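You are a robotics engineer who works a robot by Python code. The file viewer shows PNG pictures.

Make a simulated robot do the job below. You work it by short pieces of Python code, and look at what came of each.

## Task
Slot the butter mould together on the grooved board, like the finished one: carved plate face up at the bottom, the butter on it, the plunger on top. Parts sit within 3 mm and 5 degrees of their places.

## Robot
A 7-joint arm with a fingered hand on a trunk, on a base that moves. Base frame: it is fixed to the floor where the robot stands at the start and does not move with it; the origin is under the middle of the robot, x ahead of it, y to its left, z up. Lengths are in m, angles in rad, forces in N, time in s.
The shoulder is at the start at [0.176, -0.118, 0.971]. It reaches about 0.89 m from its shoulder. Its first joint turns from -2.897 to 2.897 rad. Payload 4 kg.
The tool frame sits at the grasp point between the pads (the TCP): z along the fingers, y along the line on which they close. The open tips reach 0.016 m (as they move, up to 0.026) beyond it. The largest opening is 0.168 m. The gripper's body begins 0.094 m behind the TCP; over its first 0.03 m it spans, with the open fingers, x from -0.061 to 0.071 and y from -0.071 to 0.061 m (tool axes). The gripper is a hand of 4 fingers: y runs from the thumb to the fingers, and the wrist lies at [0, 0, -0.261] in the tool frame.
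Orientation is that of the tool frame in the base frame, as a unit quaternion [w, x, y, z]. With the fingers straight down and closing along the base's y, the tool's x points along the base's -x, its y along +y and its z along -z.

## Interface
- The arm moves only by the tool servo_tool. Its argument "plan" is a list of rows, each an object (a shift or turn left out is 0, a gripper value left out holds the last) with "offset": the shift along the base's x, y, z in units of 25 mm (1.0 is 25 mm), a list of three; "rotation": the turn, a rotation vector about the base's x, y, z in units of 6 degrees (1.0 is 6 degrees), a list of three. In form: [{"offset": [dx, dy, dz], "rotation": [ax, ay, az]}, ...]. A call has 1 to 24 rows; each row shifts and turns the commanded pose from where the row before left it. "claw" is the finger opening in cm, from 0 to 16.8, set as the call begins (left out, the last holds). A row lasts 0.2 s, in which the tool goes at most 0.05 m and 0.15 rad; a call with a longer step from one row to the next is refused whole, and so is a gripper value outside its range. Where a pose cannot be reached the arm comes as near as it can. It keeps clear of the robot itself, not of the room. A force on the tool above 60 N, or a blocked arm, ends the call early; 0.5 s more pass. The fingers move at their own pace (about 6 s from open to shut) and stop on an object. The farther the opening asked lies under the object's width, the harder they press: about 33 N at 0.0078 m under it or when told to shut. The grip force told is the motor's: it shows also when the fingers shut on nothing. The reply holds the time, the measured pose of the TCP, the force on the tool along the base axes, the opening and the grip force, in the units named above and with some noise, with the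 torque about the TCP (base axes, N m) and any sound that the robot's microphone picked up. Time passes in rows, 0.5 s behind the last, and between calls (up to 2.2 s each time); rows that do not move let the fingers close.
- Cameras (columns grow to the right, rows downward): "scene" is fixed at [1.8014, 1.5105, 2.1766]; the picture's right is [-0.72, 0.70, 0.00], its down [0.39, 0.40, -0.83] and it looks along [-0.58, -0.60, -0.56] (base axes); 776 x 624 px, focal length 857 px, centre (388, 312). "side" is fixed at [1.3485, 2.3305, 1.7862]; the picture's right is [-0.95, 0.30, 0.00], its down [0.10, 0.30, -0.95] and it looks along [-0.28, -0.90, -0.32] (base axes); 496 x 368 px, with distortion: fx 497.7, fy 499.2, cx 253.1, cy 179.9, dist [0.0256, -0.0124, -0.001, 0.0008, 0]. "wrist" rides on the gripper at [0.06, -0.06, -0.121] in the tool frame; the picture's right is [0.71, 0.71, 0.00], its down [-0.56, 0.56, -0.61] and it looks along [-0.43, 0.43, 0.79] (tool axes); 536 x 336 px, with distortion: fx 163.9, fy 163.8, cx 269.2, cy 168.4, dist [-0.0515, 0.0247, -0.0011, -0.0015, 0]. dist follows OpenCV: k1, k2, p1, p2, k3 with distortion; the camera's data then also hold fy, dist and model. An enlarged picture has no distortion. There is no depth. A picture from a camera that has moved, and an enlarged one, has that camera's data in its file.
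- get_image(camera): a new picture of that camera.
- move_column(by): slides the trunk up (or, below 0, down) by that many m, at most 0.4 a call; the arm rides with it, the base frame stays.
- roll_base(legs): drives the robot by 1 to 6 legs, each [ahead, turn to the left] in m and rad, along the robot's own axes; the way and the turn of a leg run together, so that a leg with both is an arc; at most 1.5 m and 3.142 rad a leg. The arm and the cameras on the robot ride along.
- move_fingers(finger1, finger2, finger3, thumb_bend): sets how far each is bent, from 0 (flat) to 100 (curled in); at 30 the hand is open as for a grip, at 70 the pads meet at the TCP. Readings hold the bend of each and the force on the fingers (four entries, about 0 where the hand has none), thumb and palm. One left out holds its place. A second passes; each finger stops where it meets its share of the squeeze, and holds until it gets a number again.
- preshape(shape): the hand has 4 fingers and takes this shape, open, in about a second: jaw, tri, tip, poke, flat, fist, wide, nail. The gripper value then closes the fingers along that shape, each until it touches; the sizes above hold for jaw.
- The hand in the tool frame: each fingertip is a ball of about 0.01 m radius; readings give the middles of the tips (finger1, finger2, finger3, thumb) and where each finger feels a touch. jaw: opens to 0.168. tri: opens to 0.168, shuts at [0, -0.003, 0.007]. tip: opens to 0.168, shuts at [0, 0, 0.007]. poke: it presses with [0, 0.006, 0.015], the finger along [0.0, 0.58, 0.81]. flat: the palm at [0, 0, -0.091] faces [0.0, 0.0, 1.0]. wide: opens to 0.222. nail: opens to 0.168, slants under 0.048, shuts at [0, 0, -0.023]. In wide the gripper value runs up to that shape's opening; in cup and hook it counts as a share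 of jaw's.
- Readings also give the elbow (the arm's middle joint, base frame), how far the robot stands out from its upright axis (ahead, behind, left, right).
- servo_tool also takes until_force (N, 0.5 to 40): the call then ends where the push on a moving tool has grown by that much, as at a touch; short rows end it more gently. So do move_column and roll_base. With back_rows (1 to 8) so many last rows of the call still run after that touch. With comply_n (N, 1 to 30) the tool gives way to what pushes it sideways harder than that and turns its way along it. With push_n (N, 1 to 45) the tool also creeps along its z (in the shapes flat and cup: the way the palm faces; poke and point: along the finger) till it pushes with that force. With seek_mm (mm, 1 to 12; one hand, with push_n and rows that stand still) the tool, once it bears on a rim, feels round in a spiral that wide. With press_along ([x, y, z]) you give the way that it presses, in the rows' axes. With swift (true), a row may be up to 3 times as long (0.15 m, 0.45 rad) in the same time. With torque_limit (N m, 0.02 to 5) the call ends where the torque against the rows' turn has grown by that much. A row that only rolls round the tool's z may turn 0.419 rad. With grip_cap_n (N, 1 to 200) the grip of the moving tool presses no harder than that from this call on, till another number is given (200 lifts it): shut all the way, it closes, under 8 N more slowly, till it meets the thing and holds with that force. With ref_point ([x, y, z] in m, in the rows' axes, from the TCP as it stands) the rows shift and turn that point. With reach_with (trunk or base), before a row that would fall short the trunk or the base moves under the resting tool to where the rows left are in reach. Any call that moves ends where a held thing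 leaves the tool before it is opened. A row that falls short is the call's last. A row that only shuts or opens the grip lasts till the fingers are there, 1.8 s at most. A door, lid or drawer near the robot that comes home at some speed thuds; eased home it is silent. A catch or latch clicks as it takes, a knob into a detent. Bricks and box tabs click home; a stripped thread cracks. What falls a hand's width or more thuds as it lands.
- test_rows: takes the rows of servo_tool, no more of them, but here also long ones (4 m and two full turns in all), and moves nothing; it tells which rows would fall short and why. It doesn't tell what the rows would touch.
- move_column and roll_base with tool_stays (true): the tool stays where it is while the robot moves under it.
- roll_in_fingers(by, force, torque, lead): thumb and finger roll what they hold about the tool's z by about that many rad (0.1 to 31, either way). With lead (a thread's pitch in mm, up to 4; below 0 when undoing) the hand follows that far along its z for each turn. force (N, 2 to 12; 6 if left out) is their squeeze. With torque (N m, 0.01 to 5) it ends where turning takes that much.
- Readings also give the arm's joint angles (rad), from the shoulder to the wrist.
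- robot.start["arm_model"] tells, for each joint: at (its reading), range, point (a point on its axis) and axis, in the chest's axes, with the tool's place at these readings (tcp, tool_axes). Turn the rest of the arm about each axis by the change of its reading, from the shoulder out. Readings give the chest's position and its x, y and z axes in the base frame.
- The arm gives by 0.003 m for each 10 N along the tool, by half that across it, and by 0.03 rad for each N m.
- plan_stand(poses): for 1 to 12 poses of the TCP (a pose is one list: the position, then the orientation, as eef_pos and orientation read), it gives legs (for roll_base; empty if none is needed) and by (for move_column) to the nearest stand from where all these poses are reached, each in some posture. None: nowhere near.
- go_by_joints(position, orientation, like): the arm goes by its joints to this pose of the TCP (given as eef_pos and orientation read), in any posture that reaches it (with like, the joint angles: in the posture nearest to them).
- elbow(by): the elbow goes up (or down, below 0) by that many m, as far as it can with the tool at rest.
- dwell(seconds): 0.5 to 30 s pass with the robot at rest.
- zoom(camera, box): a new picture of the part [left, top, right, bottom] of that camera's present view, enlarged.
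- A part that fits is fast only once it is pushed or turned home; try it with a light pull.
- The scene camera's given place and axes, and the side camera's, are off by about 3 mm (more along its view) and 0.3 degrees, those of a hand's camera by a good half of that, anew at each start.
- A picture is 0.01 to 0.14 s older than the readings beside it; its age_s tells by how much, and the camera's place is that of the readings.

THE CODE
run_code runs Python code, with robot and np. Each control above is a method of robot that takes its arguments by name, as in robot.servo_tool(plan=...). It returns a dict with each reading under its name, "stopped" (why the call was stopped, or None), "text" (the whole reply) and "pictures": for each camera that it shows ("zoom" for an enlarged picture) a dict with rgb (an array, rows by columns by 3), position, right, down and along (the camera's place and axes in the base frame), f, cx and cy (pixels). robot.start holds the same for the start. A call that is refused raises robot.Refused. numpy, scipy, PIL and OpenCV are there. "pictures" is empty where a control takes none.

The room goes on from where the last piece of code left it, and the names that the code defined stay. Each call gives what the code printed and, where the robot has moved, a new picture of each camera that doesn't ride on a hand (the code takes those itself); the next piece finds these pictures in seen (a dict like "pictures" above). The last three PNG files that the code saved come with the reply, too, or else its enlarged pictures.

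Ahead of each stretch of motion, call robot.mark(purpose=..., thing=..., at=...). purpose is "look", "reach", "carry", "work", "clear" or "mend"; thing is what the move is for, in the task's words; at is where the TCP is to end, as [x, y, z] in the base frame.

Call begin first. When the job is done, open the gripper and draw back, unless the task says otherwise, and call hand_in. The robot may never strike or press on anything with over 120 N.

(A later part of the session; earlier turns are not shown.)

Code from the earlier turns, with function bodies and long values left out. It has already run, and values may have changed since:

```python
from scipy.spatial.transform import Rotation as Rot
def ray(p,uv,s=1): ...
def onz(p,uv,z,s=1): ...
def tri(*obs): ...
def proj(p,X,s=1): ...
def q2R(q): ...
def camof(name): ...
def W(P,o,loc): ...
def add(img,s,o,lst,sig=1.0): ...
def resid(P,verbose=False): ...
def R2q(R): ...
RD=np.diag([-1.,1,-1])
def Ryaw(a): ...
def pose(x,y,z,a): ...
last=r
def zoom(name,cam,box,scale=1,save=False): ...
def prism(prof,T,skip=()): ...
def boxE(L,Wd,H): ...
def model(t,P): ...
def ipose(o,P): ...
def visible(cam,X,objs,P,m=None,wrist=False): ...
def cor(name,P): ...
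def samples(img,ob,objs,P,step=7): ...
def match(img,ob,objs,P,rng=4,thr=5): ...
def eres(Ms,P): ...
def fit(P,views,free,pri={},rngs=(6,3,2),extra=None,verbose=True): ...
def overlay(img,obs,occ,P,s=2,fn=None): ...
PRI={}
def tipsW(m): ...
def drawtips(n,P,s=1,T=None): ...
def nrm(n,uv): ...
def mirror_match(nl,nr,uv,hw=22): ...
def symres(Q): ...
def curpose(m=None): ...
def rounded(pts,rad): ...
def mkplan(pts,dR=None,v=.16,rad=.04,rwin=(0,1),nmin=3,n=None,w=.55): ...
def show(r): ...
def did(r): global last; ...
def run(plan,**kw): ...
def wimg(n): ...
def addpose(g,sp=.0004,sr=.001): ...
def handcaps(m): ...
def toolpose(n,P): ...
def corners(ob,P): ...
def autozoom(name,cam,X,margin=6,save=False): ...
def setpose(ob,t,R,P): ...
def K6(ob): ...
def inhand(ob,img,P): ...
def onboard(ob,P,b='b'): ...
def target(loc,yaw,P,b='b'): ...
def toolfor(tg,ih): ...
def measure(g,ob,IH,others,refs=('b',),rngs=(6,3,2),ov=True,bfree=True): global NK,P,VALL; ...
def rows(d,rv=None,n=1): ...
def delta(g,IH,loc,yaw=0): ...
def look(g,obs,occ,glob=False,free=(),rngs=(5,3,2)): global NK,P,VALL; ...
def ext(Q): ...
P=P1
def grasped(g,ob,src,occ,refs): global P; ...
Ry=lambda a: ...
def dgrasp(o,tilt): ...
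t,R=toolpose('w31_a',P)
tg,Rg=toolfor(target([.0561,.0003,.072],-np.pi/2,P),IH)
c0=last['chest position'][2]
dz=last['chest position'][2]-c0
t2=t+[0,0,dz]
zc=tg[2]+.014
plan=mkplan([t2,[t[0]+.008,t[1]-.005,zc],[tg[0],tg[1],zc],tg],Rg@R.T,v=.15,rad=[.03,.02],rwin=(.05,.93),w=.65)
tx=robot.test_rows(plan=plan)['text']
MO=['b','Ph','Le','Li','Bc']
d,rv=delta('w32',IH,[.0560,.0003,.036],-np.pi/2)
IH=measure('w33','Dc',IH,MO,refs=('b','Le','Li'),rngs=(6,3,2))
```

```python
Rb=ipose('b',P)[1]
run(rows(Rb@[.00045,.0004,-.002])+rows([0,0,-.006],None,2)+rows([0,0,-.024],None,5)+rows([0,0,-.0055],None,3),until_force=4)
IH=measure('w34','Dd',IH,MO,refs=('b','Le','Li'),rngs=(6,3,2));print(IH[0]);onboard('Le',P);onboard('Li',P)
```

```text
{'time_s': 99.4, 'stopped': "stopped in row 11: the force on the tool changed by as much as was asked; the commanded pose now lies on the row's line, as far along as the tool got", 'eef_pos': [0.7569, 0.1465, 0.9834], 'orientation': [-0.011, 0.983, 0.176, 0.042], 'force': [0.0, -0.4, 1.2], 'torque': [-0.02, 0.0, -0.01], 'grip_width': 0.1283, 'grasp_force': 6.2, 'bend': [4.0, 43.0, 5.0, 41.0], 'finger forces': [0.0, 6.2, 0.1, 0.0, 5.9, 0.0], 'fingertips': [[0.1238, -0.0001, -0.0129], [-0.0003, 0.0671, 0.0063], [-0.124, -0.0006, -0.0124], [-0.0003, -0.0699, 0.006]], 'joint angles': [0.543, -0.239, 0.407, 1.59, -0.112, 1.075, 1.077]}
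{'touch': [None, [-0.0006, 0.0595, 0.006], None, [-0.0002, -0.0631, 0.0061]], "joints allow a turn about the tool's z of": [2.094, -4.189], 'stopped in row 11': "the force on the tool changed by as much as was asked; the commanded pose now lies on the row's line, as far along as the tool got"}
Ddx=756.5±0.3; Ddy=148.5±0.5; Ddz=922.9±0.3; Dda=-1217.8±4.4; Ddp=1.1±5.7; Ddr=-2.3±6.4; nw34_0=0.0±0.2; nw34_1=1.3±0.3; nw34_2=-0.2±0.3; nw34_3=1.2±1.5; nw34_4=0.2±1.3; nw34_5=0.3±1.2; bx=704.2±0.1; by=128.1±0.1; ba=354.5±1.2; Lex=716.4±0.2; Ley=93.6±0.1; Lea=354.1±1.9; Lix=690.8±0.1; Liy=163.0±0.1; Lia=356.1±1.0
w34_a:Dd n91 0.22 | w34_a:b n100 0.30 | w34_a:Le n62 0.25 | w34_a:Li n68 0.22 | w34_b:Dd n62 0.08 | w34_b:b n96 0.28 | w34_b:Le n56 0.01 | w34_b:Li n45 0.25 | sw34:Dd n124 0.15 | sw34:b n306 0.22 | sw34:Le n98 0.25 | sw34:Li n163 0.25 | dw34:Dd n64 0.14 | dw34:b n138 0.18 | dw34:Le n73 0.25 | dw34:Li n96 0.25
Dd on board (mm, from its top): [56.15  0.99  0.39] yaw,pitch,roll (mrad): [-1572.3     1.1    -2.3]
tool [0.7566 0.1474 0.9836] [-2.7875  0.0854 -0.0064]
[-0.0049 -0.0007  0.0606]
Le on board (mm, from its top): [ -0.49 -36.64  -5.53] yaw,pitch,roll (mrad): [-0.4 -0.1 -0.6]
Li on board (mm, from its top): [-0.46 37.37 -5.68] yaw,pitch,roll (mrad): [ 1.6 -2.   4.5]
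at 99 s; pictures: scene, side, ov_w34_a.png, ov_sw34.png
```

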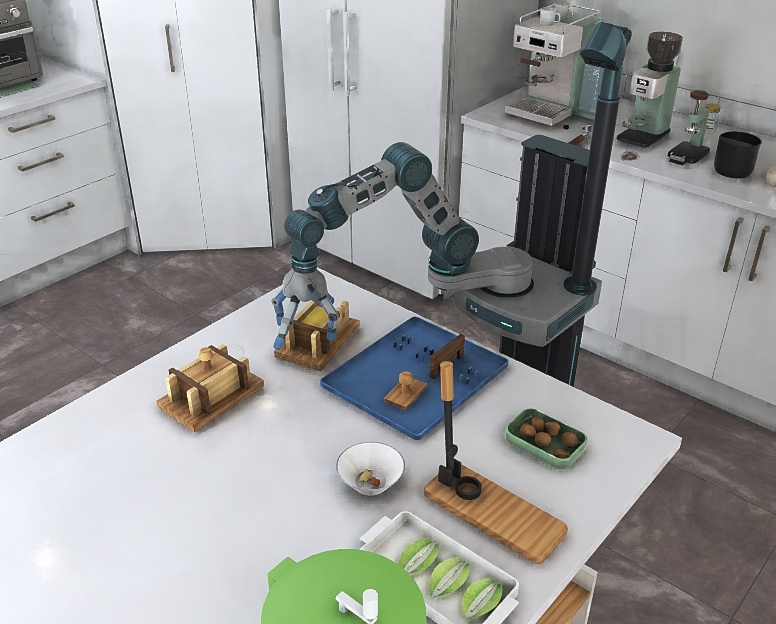

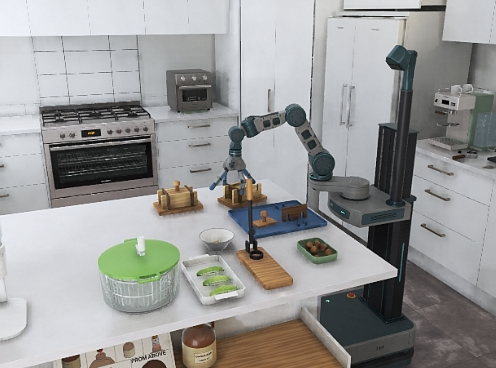

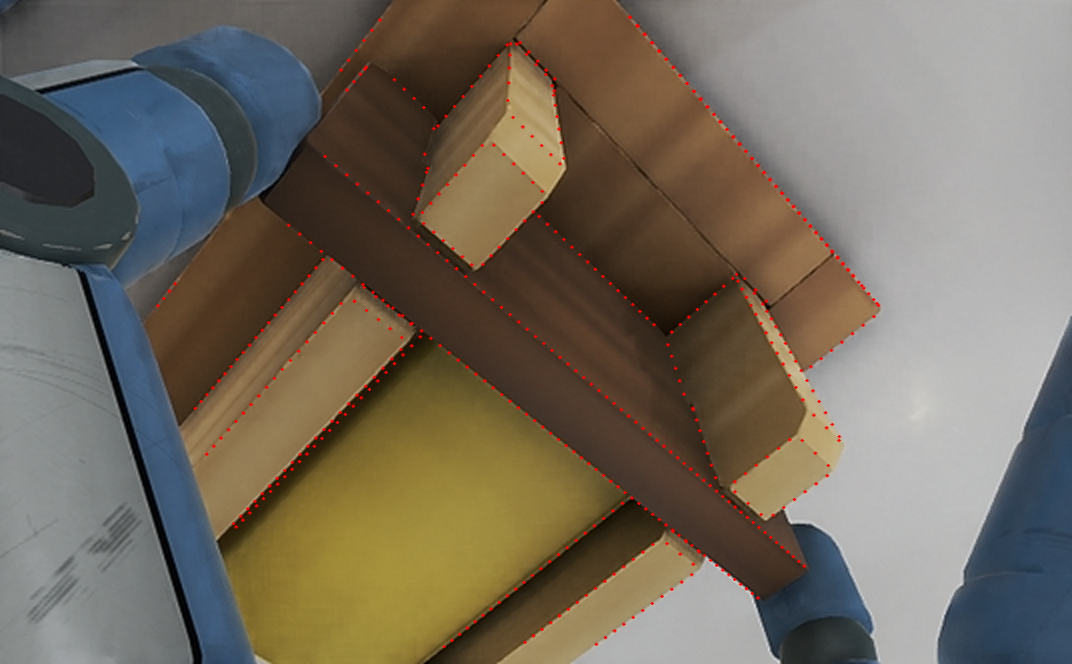

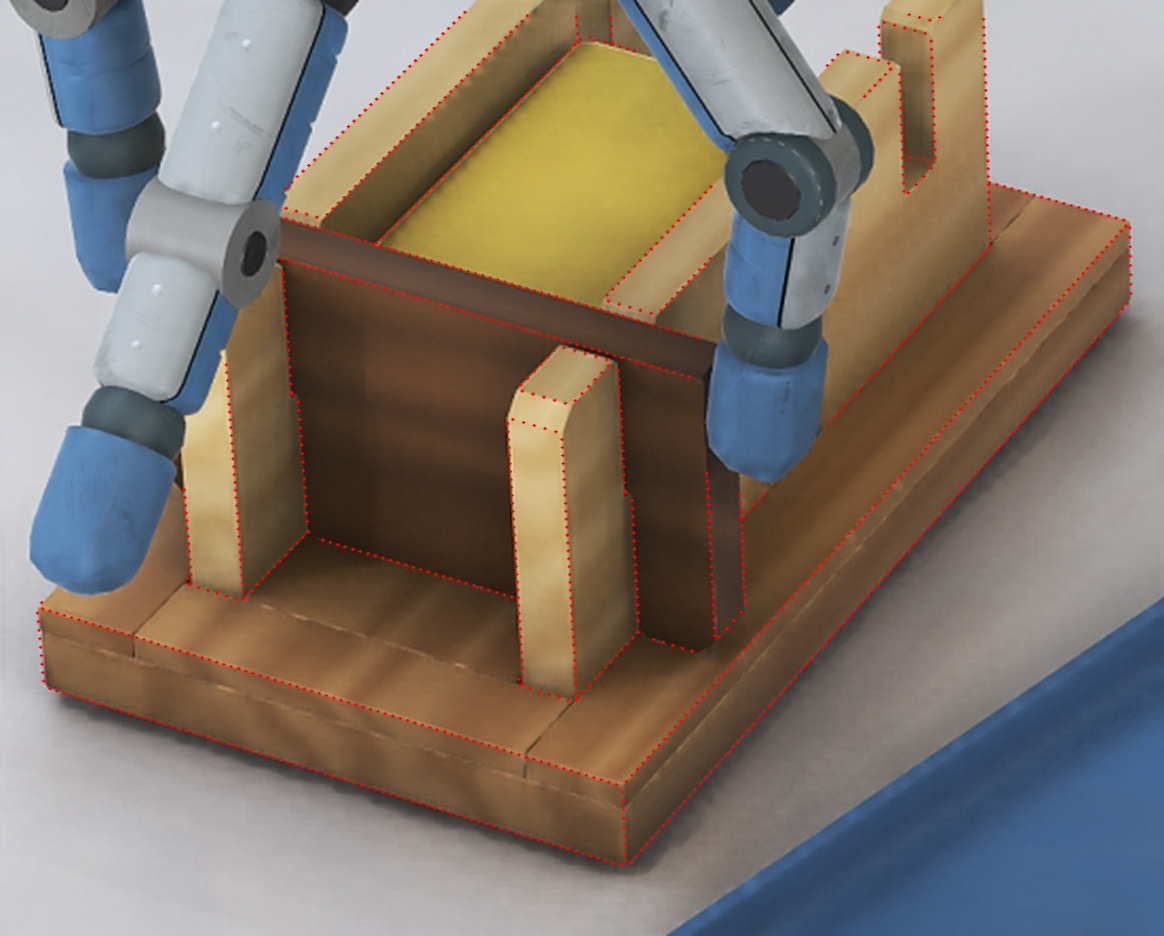

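```python
t,R=toolpose('w34_a',P)
gD,Rg=dgrasp('D2',.09)
hv=gD+[0,0,.032]
plan=mkplan([t,[t[0],t[1],1.05],[hv[0],hv[1],1.04],hv],Rg@R.T,rad=[.028,.035],v=.2,rwin=(.12,.92),w=.7)
tx=robot.test_rows(plan=plan+rows([0,0,-.032]))['text'];print(len(plan),tx)
assert tx.startswith('every row')
robot.mark(purpose='clear',thing='first end wall',at=t.tolist())
did(robot.move_fingers(finger2=38.7,thumb_bend=38.3))
assert max(last['finger forces'])<.4
robot.mark(purpose='reach',thing='second end wall',at=gD.tolist())
run(plan)
A=['D2','K']
t,R=look('w35',['D2','K'],A)
print(t-gD)
overlay('w35_a',A,A,P);overlay('sw35',A,A,P,1.5)
MO=['b','Ph','Le','Li','Bc','Dd']
autozoom('s35b','scene',np.r_[corners('Le',P),corners('b',P)]);overlay('s35b',MO,MO,P,1.5)
```

```text
20 every row is in reach
fingertips at the last pose, as now bent (base frame): [[0.537, 0.546, 0.99], [0.616, 0.432, 0.96], [0.562, 0.301, 0.966], [0.48, 0.418, 0.959]]
{'time_s': 100.4, 'stopped': None, 'eef_pos': [0.757, 0.1466, 0.983], 'orientation': [-0.011, 0.983, 0.176, 0.042], 'force': [0.3, -0.1, 0.8], 'torque': [-0.02, 0.01, 0.0], 'grip_width': 0.1321, 'grasp_force': 0.0, 'bend': [4.0, 38.0, 5.0, 37.0], 'finger forces': [0.0, 0.0, 0.0, 0.1, 0.0, 0.0], 'fingertips': [[0.1238, -0.0001, -0.0129], [-0.0001, 0.0773, 0.0069], [-0.124, -0.0006, -0.0124], [-0.0001, -0.0773, 0.0063]], 'joint angles': [0.543, -0.239, 0.407, 1.59, -0.113, 1.075, 1.077]}
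{'mean force': [-0.23, 0.18, 0.01]}
{'time_s': 104.7, 'stopped': None, 'eef_pos': [0.5491, 0.4254, 0.9971], 'orientation': [-0.033, 0.669, 0.741, 0.032], 'force': [-0.5, -0.1, -0.6], 'torque': [-0.01, 0.0, 0.01], 'grip_width': 0.1321, 'grasp_force': 0.0, 'bend': [4.0, 38.0, 5.0, 38.0], 'finger forces': [0.1, 0.0, 0.0, 0.0, 0.1, 0.0], 'fingertips': [[0.1238, -0.0001, -0.0129], [0.0, 0.0759, 0.0074], [-0.124, -0.0006, -0.0124], [-0.0001, -0.0773, 0.0063]], 'joint angles': [0.297, -0.775, -0.222, 2.304, -0.152, 1.014, 0.571]}
{"joints allow a turn about the tool's z of": [2.793, -3.665]}
nw35_0=-0.4±0.4; nw35_1=0.7±0.2; nw35_2=-0.6±0.4; nw35_3=0.6±1.0; nw35_4=2.3±1.8; nw35_5=0.1±0.7
w35_a:D2 n137 0.18 | w35_a:K n53 0.24 | w35_b:D2 n87 0.23 | w35_b:K n95 0.23 | sw35:D2 n185 0.25 | sw35:K n20 0.25
tool [0.5493 0.425  0.9972] [-1.4671  0.0908  0.0025] eef [0.5491, 0.4254, 0.9971]
[-0.001  -0.0004  0.0316]
at 105 s; pictures: scene, side, ov_w35_a.png, ov_sw35.png, ov_s35b.png
```

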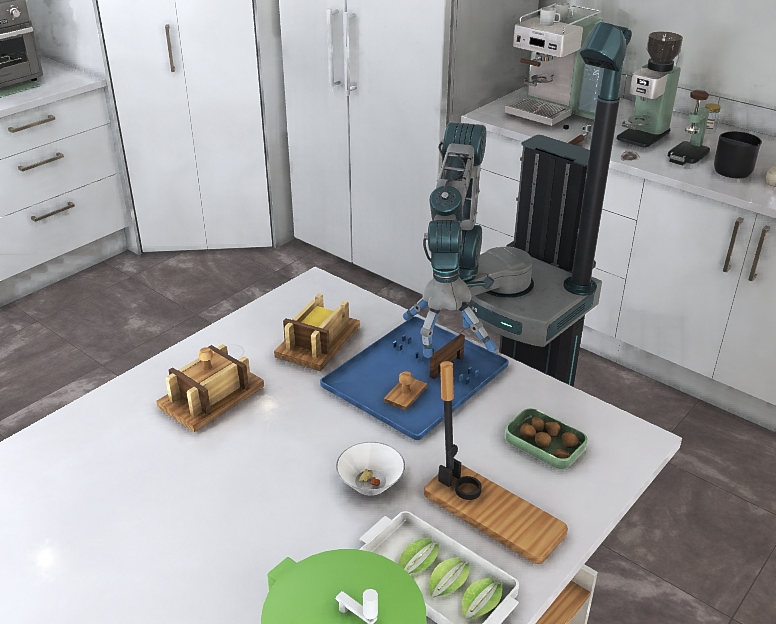

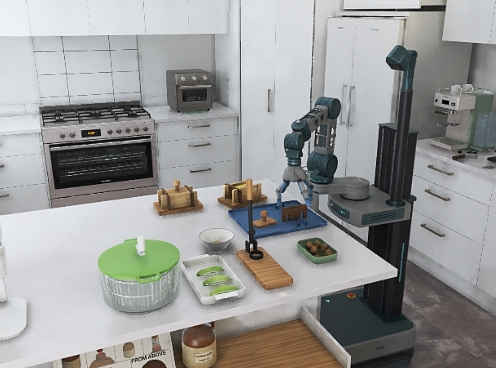

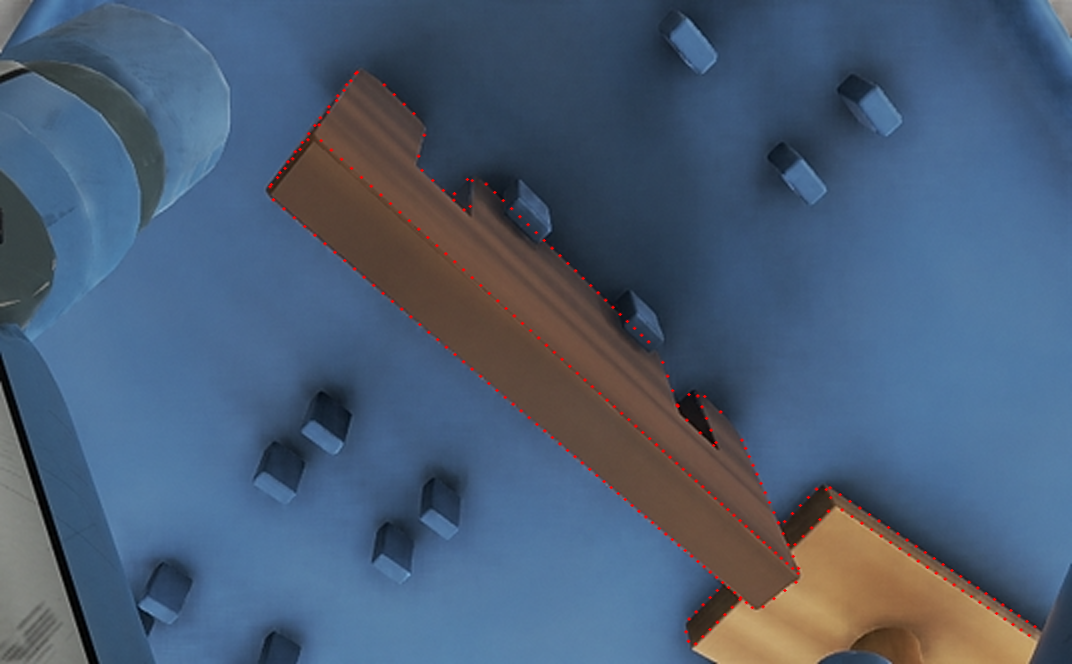

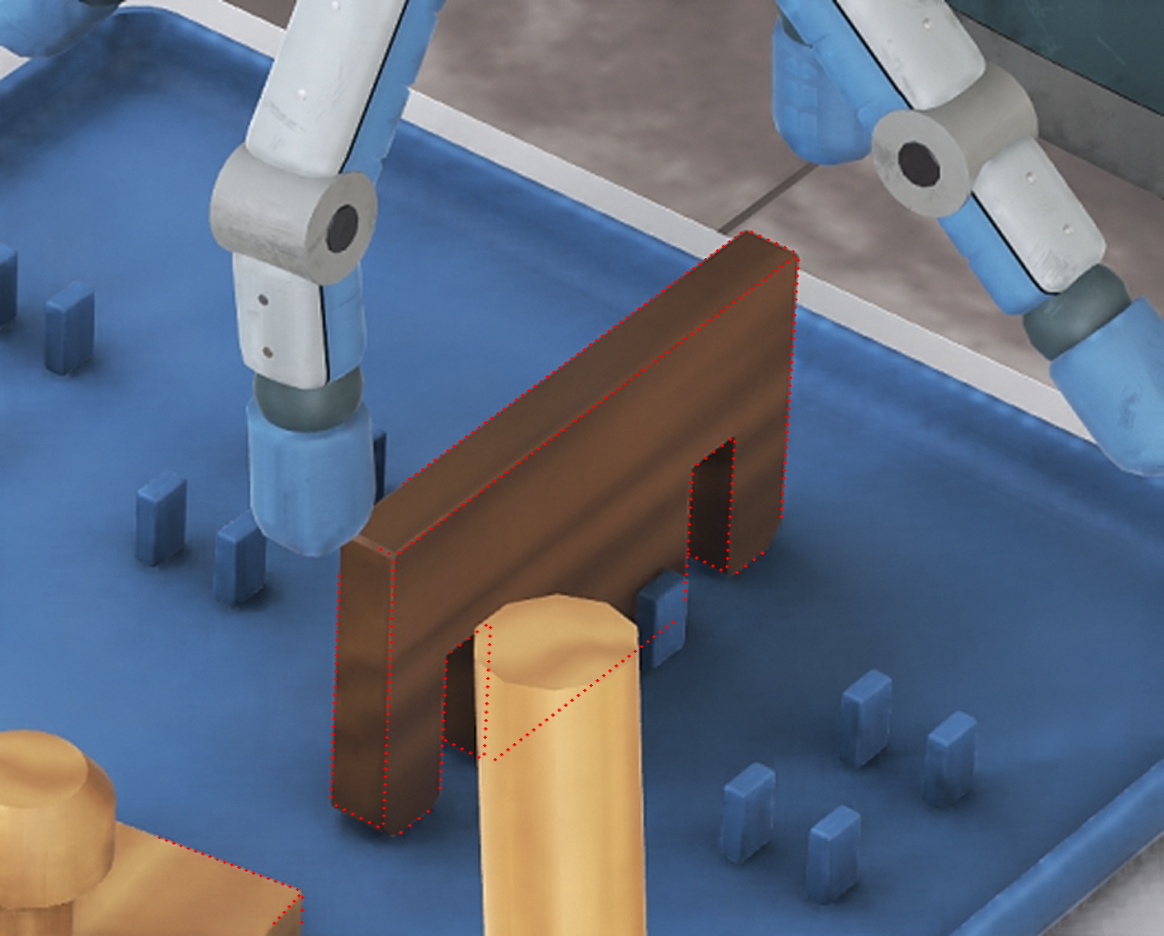

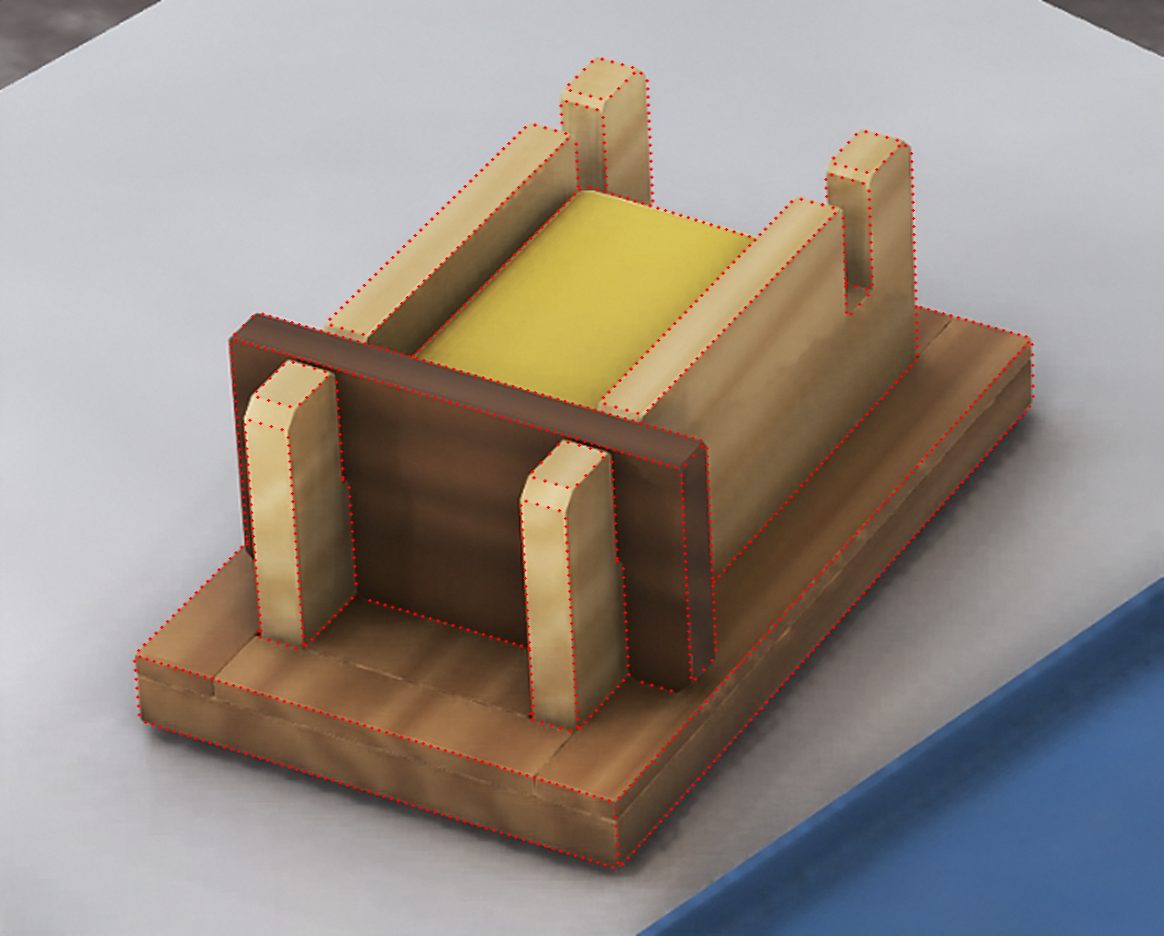

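```python
run(mkplan([t,[t[0]+.0007,t[1]+.0003,gD[2]]],None,v=.08))
t,R=look('w36',['D2','K'],A)
off=R.T@(ipose('D2',P)[0]+[0,0,.0535]-t);print('wall in tool',off)
assert abs(off[0])<.0016
did(robot.move_fingers(finger2=43.1,thumb_bend=43.1))
IH=grasped('w37','De','D2',['K'],['K'])
assert last['grasp_force']>4
t,R=toolpose('w37_a',P)
tg,Rg=toolfor(target([-.0572,.0003,.072],-np.pi/2,P),IH)
zc=tg[2]+.014
plan=mkplan([t,[t[0],t[1],zc],[tg[0],tg[1],zc],tg],Rg@R.T,v=.17,rad=[.06,.02],rwin=(.1,.92),w=.65)
tx=robot.test_rows(plan=plan)['text'];print(len(plan),tx)
assert tx.startswith('every row')
robot.mark(purpose='carry',thing='second end wall',at=(tg-[0,0,.072]).tolist())
run(plan)
IH=measure('w38','Df',IH,MO,refs=('b','Le','Li'),rngs=(10,4,2));print(IH[0]);onboard('Le',P);onboard('Li',P)
```

```text
{'time_s': 105.7, 'stopped': None, 'eef_pos': [0.5486, 0.4245, 0.9654], 'orientation': [-0.033, 0.669, 0.741, 0.032], 'force': [0.4, -0.9, -0.2], 'torque': [-0.01, 0.0, 0.0], 'grip_width': 0.1321, 'grasp_force': 0.2, 'bend': [4.0, 38.0, 5.0, 38.0], 'finger forces': [0.0, 0.0, 0.0, 0.1, 0.0, 0.0], 'fingertips': [[0.1238, -0.0001, -0.0129], [0.0, 0.0759, 0.0074], [-0.124, -0.0006, -0.0124], [-0.0001, -0.0773, 0.0063]], 'joint angles': [0.293, -0.775, -0.168, 2.374, -0.127, 0.89, 0.546]}
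{"joints allow a turn about the tool's z of": [2.793, -3.665]}
nw36_0=-0.0±0.2; nw36_1=-0.4±0.3; nw36_2=-0.6±0.3; nw36_3=-0.3±1.0; nw36_4=0.6±1.0; nw36_5=-0.5±1.0
w36_a:D2 n32 0.63 | w36_a:K n34 0.53 | w36_b:D2 n9 0.19 | w36_b:K n23 0.22 | sw36:D2 n204 0.23 | sw36:K n24 0.25
tool [0.5494 0.4223 0.9661] [-1.4677  0.0896  0.0028] eef [0.5486, 0.4245, 0.9654]
wall in tool [0.0029 0.0012 0.0078]
Traceback (most recent call last):
  File "code53", line 5, in <module>
    assert abs(off[0])<.0016
           ^^^^^^^^^^^^^^^^^
AssertionError
at 106 s; pictures: scene, side, 403_zoom.png, 405_zoom.png, 407_zoom.png
```

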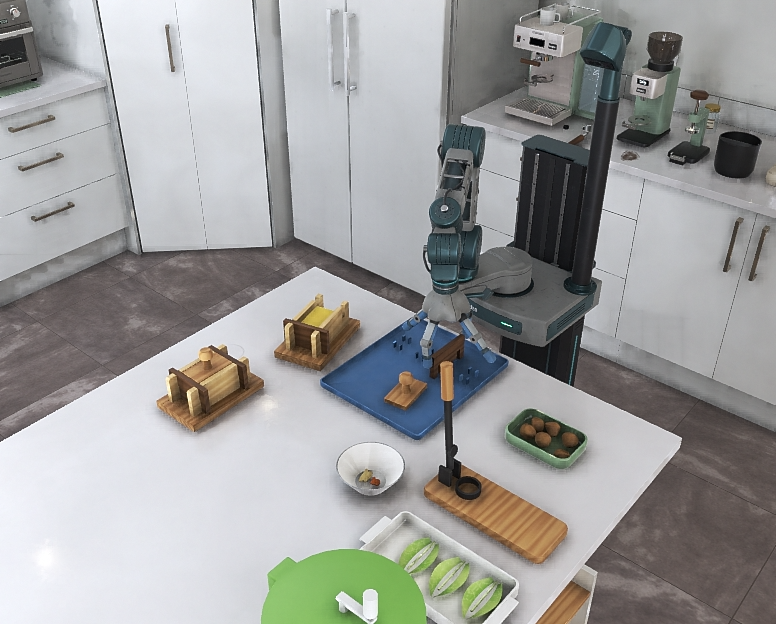

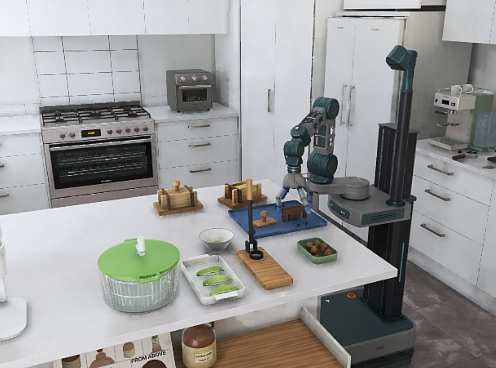

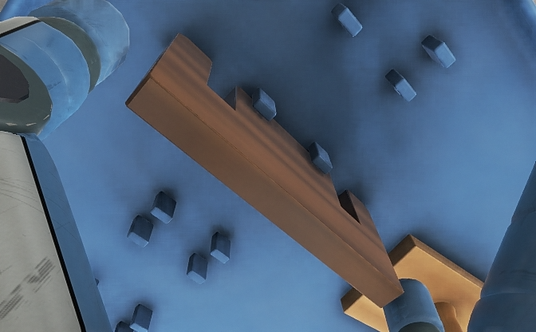

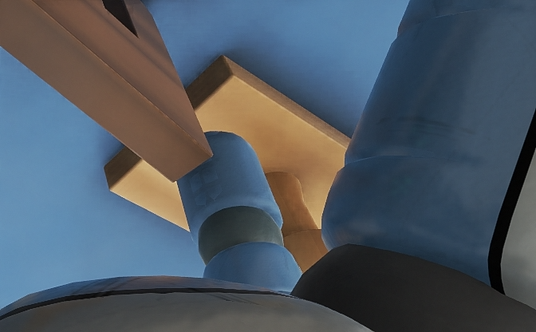

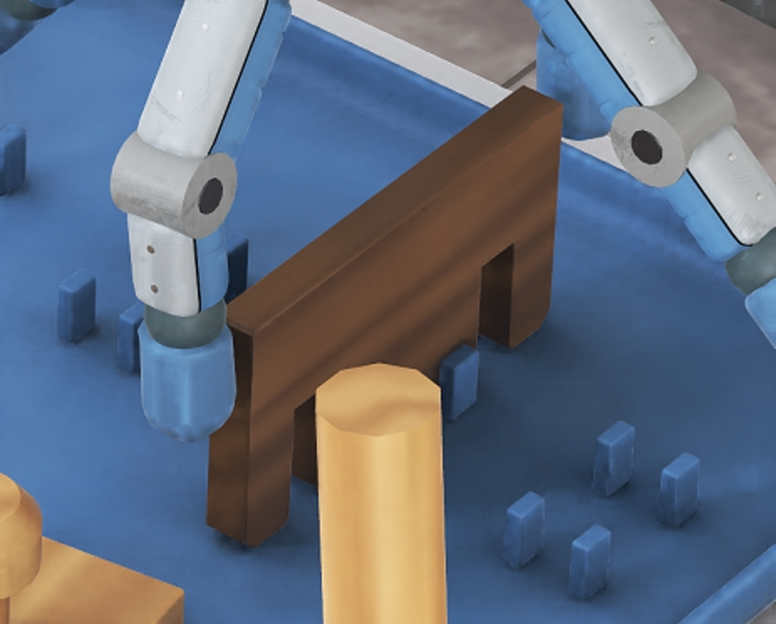

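```python
nk=addpose('w36',.001,.001);P['nw36_1']=.002
P=fit(P,[('w36_a',['D2','K'],A),('w36_b',['D2','K'],A)],nk,{k:PRI[k] for k in nk},rngs=(10,5,3,2))
t,R=toolpose('w36_a',P)
off=R.T@(ipose('D2',P)[0]+[0,0,.0535]-t);print('wall in tool',off)
overlay('w36_a',A,A,P)
```

```text
nw36_0=-0.3±0.3; nw36_1=2.0±0.2; nw36_2=-0.8±0.3; nw36_3=0.5±1.0; nw36_4=0.8±1.1; nw36_5=0.1±0.8
w36_a:D2 n142 0.20 | w36_a:K n40 0.24 | w36_b:D2 n105 0.25 | w36_b:K n73 0.24
wall in tool [0.0004 0.0013 0.0072]
at 106 s; pictures: ov_w36_a.png
```

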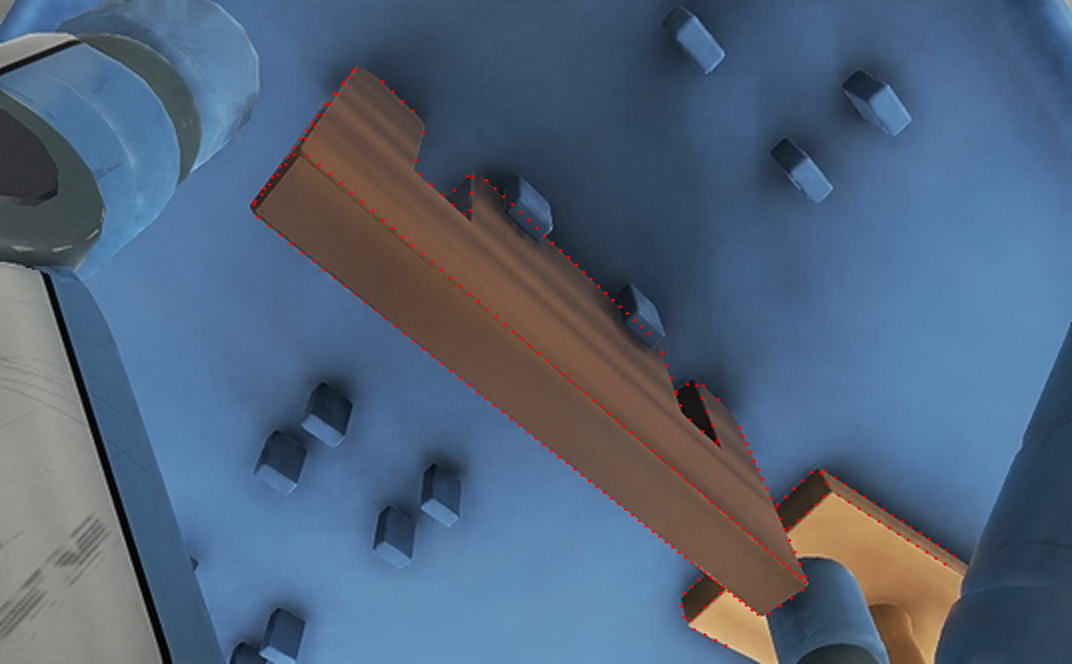

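```python
addpose.__defaults__=(.0009,.001)
def grasped(g,ob,src,occ,refs):
    global P
    to,Ro=ipose(src,P);setpose(ob,to,Ro,P)
    look(g,[ob]+refs,[ob]+occ,free=K6(ob),rngs=(11,6,3,2))
    ih=inhand(ob,g+'_a',P);print('in hand',ih[0],Rot.from_matrix(RD@ih[1]).as_euler('ZYX'));return ih
did(robot.move_fingers(finger2=42.7,thumb_bend=43.6))
IH=grasped('w37','De','D2',['K'],['K'])
assert last['grasp_force']>4 and abs(IH[0][0]+.0045)<.002 and abs(IH[0][2]-.0605)<.002
t,R=toolpose('w37_a',P)
tg,Rg=toolfor(target([-.0572,.0003,.072],-np.pi/2,P),IH)
zc=tg[2]+.014
plan=mkplan([t,[t[0],t[1],zc],[tg[0],tg[1],zc],tg],Rg@R.T,v=.17,rad=[.06,.02],rwin=(.1,.92),w=.65)
tx=robot.test_rows(plan=plan)['text'];print(len(plan),tx)
assert tx.startswith('every row')
robot.mark(purpose='carry',thing='second end wall',at=(tg-[0,0,.072]).tolist())
run(plan)
IH=measure('w38','Df',IH,MO,refs=('b','Le','Li','Dd'),rngs=(11,6,3,2));print(IH[0]);onboard('Le',P);onboard('Li',P)
```

```text
{'time_s': 107.0, 'stopped': None, 'eef_pos': [0.5489, 0.4247, 0.9653], 'orientation': [-0.033, 0.669, 0.741, 0.032], 'force': [0.7, -0.4, -0.6], 'torque': [-0.04, 0.0, 0.0], 'grip_width': 0.1269, 'grasp_force': 5.7, 'bend': [4.0, 41.0, 5.0, 44.0], 'finger forces': [0.0, 5.5, 0.0, 0.1, 5.6, 0.1], 'fingertips': [[0.1238, -0.0001, -0.0129], [-0.0006, 0.0703, 0.0059], [-0.124, -0.0006, -0.0124], [-0.0001, -0.0665, 0.0056]], 'joint angles': [0.291, -0.775, -0.168, 2.374, -0.127, 0.888, 0.546]}
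{'mean force': [-0.2, -0.08, 0.05], 'touch': [None, [-0.0003, 0.0635, 0.0067], None, [-0.0005, -0.0592, 0.006]]}
nw37_0=-0.9±0.4; nw37_1=1.9±0.2; nw37_2=-0.6±0.4; nw37_3=0.4±1.0; nw37_4=0.4±1.0; nw37_5=0.3±0.8; Dex=551.3±0.2; Dey=425.7±0.2; Dez=905.6±0.3; Dea=100.1±1.7; Dep=6.9±3.6; Der=-1.4±3.4
w37_a:De n130 0.08 | w37_a:K n38 0.26 | w37_b:De n92 0.23 | w37_b:K n69 0.22 | sw37:De n193 0.19 | sw37:K n24 0.25
tool [0.5489 0.425  0.9659] [-1.4671  0.0905  0.0042] eef [0.5489, 0.4247, 0.9653]
in hand [-0.005   0.0022  0.0601] [ 1.5665  0.0108 -0.0919]
21 every row is in reach
fingertips at the last pose, as now bent (base frame): [[0.765, 0.154, 1.08], [0.675, 0.046, 1.05], [0.533, 0.068, 1.056], [0.627, 0.174, 1.049]]
{'time_s': 111.6, 'stopped': None, 'eef_pos': [0.651, 0.1118, 1.0542], 'orientation': [-0.003, 0.983, 0.178, 0.049], 'force': [-0.5, 0.3, -1.0], 'torque': [0.02, 0.0, 0.0], 'grip_width': 0.127, 'grasp_force': 5.3, 'bend': [4.0, 41.0, 5.0, 43.0], 'finger forces': [0.0, 5.6, 0.0, 0.1, 5.7, 0.1], 'fingertips': [[0.1238, -0.0001, -0.0129], [-0.0006, 0.0703, 0.0059], [-0.124, -0.0006, -0.0124], [0.0002, -0.0672, 0.0074]], 'joint angles': [0.691, -0.272, 0.007, 1.859, -0.147, 1.192, 0.997]}
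{'touch': [None, [-0.0002, 0.0618, 0.0062], None, [0.0002, -0.0601, 0.0068]], "joints allow a turn about the tool's z of": [2.094, -4.189]}
Dfx=652.5±0.2; Dfy=109.2±0.4; Dfz=995.5±0.3; Dfa=-1215.4±2.9; Dfp=-9.7±5.0; Dfr=3.9±3.7; nw38_0=0.4±0.3; nw38_1=0.4±0.3; nw38_2=0.4±0.4; nw38_3=0.4±1.4; nw38_4=-0.3±1.3; nw38_5=0.6±1.2; bx=704.1±0.1; by=128.1±0.1; ba=354.8±1.6; Lex=716.5±0.2; Ley=93.6±0.2; Lea=354.9±1.9; Lix=690.8±0.2; Liy=163.1±0.2; Lia=355.5±1.5; Ddx=756.6±0.1; Ddy=148.5±0.2; Dda=-1216.2±2.5
w38_a:Df n133 0.23 | w38_a:b n19 0.46 | w38_a:Le n65 0.21 | w38_a:Li n32 0.25 | w38_a:Dd n13 0.22 | w38_b:Df n58 0.24 | w38_b:b n111 0.36 | w38_b:Le n66 0.18 | w38_b:Li n73 0.25 | w38_b:Dd n74 0.21 | sw38:Df n124 0.25 | sw38:b n232 0.17 | sw38:Le n112 0.24 | sw38:Li n126 0.24 | sw38:Dd n127 0.14 | dw38:Df n76 0.23 | dw38:b n110 0.22 | dw38:Le n67 0.24 | dw38:Li n75 0.24 | dw38:Dd n62 0.25
Df on board (mm, from its top): [-55.     0.19  73.  ] yaw,pitch,roll (mrad): [-1570.2    -9.7     3.9]
tool [0.6507 0.1114 1.0558] [-2.7827  0.0971  0.0112]
[-0.005   0.0021  0.0602]
Le on board (mm, from its top): [ -0.38 -36.65  -5.53] yaw,pitch,roll (mrad): [ 0.1 -0.1 -0.6]
Li on board (mm, from its top): [-0.35 37.43 -5.68] yaw,pitch,roll (mrad): [ 0.7 -2.   4.5]
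at 112 s; pictures: scene, side, ov_w38_a.png, ov_sw38.png
```

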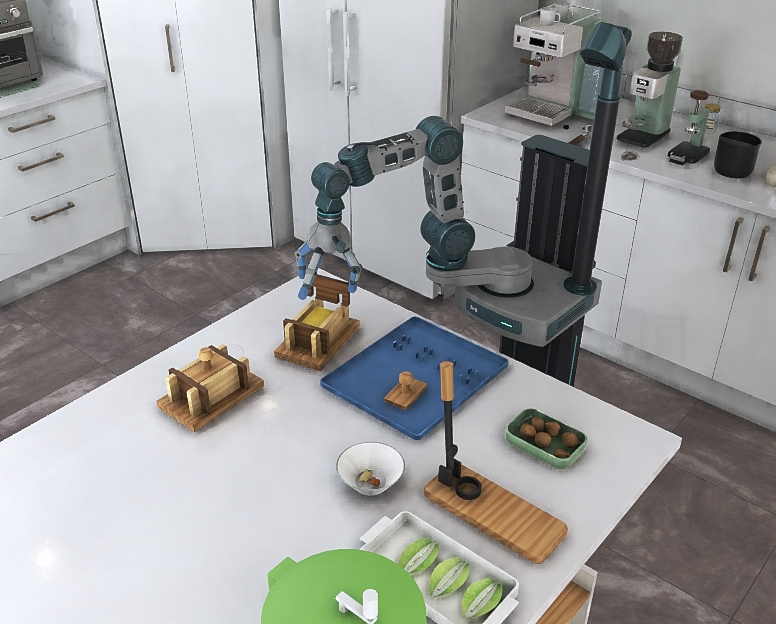

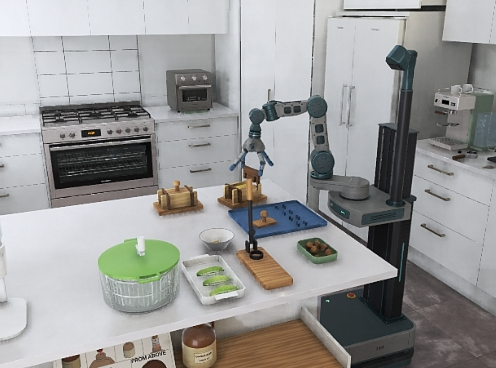

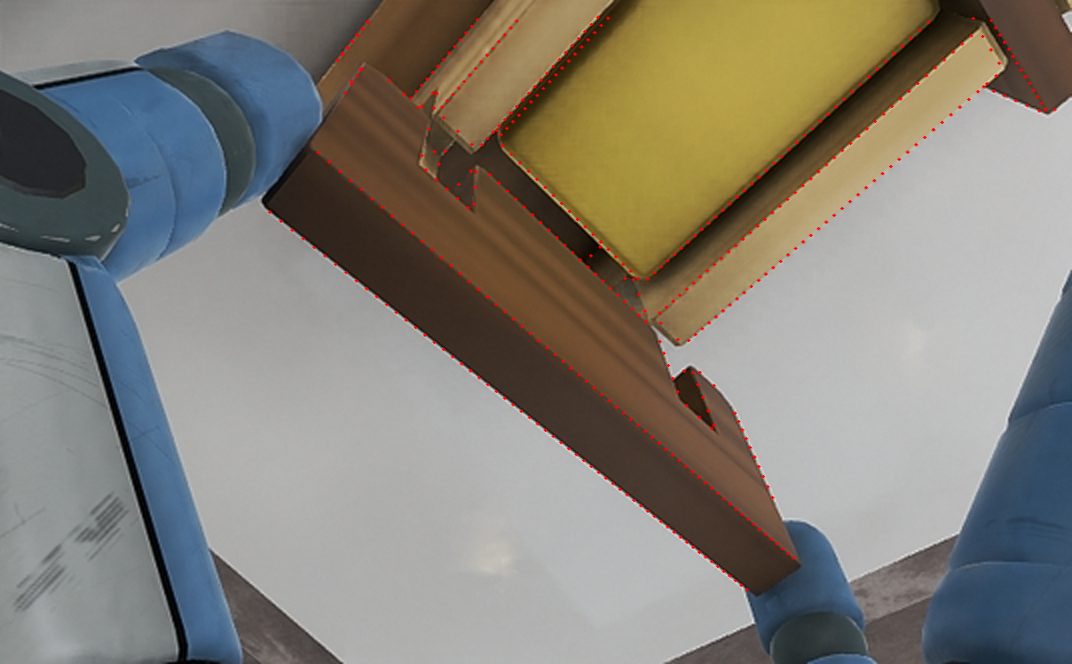

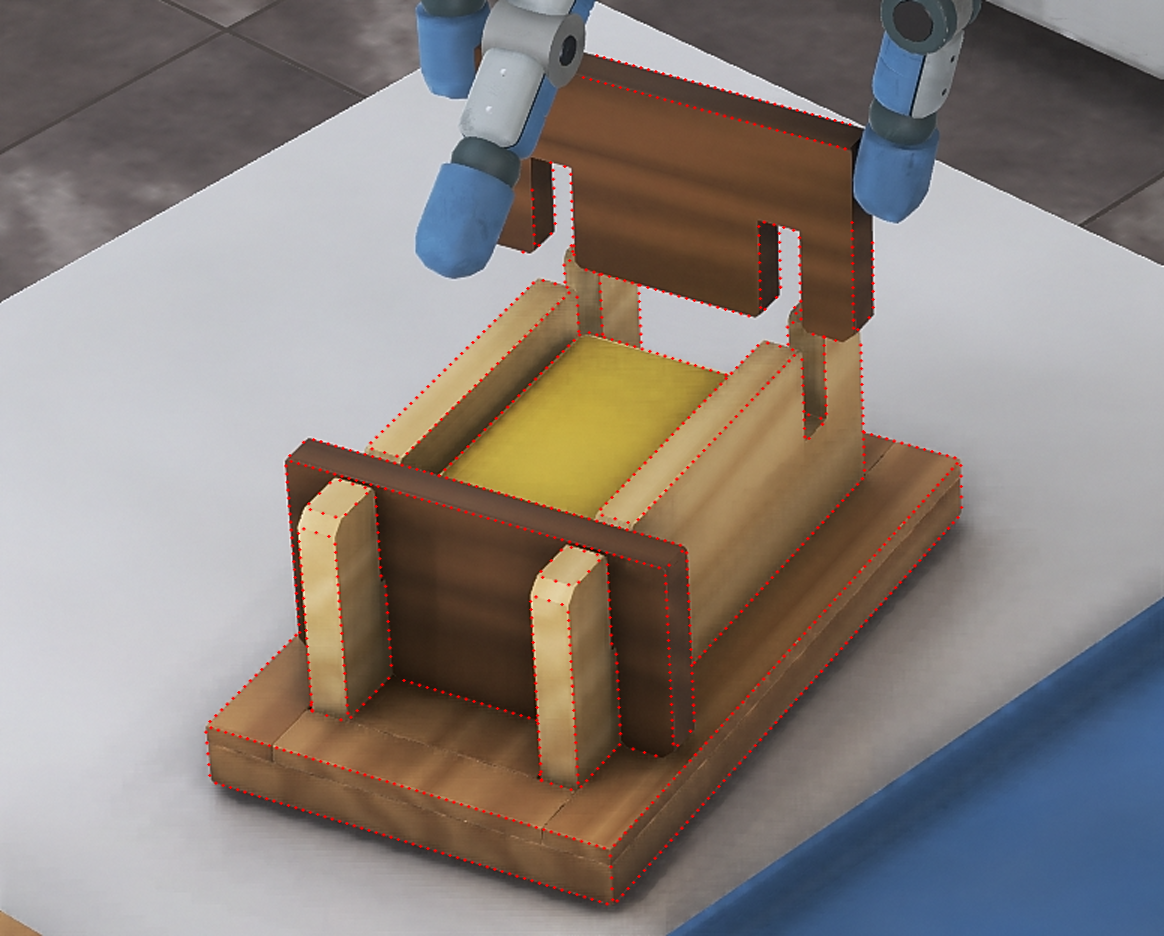

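```python
d,rv=delta('w38',IH,[-.0568,.0003,.0365],-np.pi/2);print(d,rv)
run(rows([d[0],d[1],-.003],rv*.7,1)+rows([0,0,d[2]+.003],None,7),until_force=3.5)
IH=measure('w39','Dg',IH,MO,refs=('b','Le','Li','Dd'),rngs=(11,6,3,2));print(IH[0]);onboard('Le',P);onboard('Li',P)
```

```text
[-0.0013 -0.001  -0.0365] [ 0.0078  0.0071 -0.0006]
{'time_s': 113.7, 'stopped': None, 'eef_pos': [0.6487, 0.1091, 1.0188], 'orientation': [-0.007, 0.983, 0.178, 0.047], 'force': [0.3, 0.1, 0.2], 'torque': [-0.01, 0.02, 0.01], 'grip_width': 0.127, 'grasp_force': 6.1, 'bend': [4.0, 41.0, 5.0, 43.0], 'finger forces': [0.1, 5.6, 0.0, 0.1, 5.7, 0.0], 'fingertips': [[0.1238, -0.0001, -0.0129], [-0.0006, 0.0703, 0.0059], [-0.124, -0.0006, -0.0124], [0.0002, -0.0672, 0.0074]], 'joint angles': [0.695, -0.276, 0.04, 1.951, -0.12, 1.075, 0.969]}
{'touch': [None, [0.0004, 0.0621, 0.0062], None, [-0.0003, -0.0596, 0.007]], "joints allow a turn about the tool's z of": [2.094, -4.189]}
Dgx=650.5±0.4; Dgy=109.5±0.5; Dgz=958.7±0.3; Dga=-1217.0±3.6; Dgp=1.1±5.6; Dgr=6.9±7.3; nw39_0=0.4±0.3; nw39_1=2.3±0.3; nw39_2=-0.5±0.3; nw39_3=0.5±1.4; nw39_4=-0.6±1.4; nw39_5=0.9±1.3; bx=704.2±0.1; by=128.1±0.1; ba=355.0±1.4; Lex=716.5±0.2; Ley=93.5±0.2; Lea=354.9±2.0; Lix=690.8±0.2; Liy=163.1±0.1; Lia=355.2±1.6; Ddx=756.7±0.1; Ddy=148.4±0.2; Dda=-1215.7±2.6
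w39_a:Dg n127 0.23 | w39_a:b n24 0.51 | w39_a:Le n75 0.15 | w39_a:Li n50 0.38 | w39_b:Dg n61 0.25 | w39_b:b n113 0.30 | w39_b:Le n66 0.01 | w39_b:Li n81 0.27 | w39_b:Dd n60 0.20 | sw39:Dg n96 0.17 | sw39:b n255 0.18 | sw39:Le n91 0.25 | sw39:Li n119 0.24 | sw39:Dd n145 0.21 | dw39:Dg n64 0.13 | dw39:b n132 0.18 | dw39:Le n79 0.25 | dw39:Li n83 0.25 | dw39:Dd n73 0.21
Dg on board (mm, from its top): [-56.8    1.23  36.21] yaw,pitch,roll (mrad): [-1572.      1.1     6.9]
tool [0.6488 0.111  1.0191] [-2.7836  0.0924  0.0037]
[-0.0045  0.0018  0.0602]
Le on board (mm, from its top): [ -0.47 -36.67  -5.53] yaw,pitch,roll (mrad): [-0.1 -0.1 -0.6]
Li on board (mm, from its top): [-0.39 37.44 -5.68] yaw,pitch,roll (mrad): [ 0.2 -2.   4.5]
at 114 s; pictures: scene, side, ov_w39_a.png, ov_sw39.png
```

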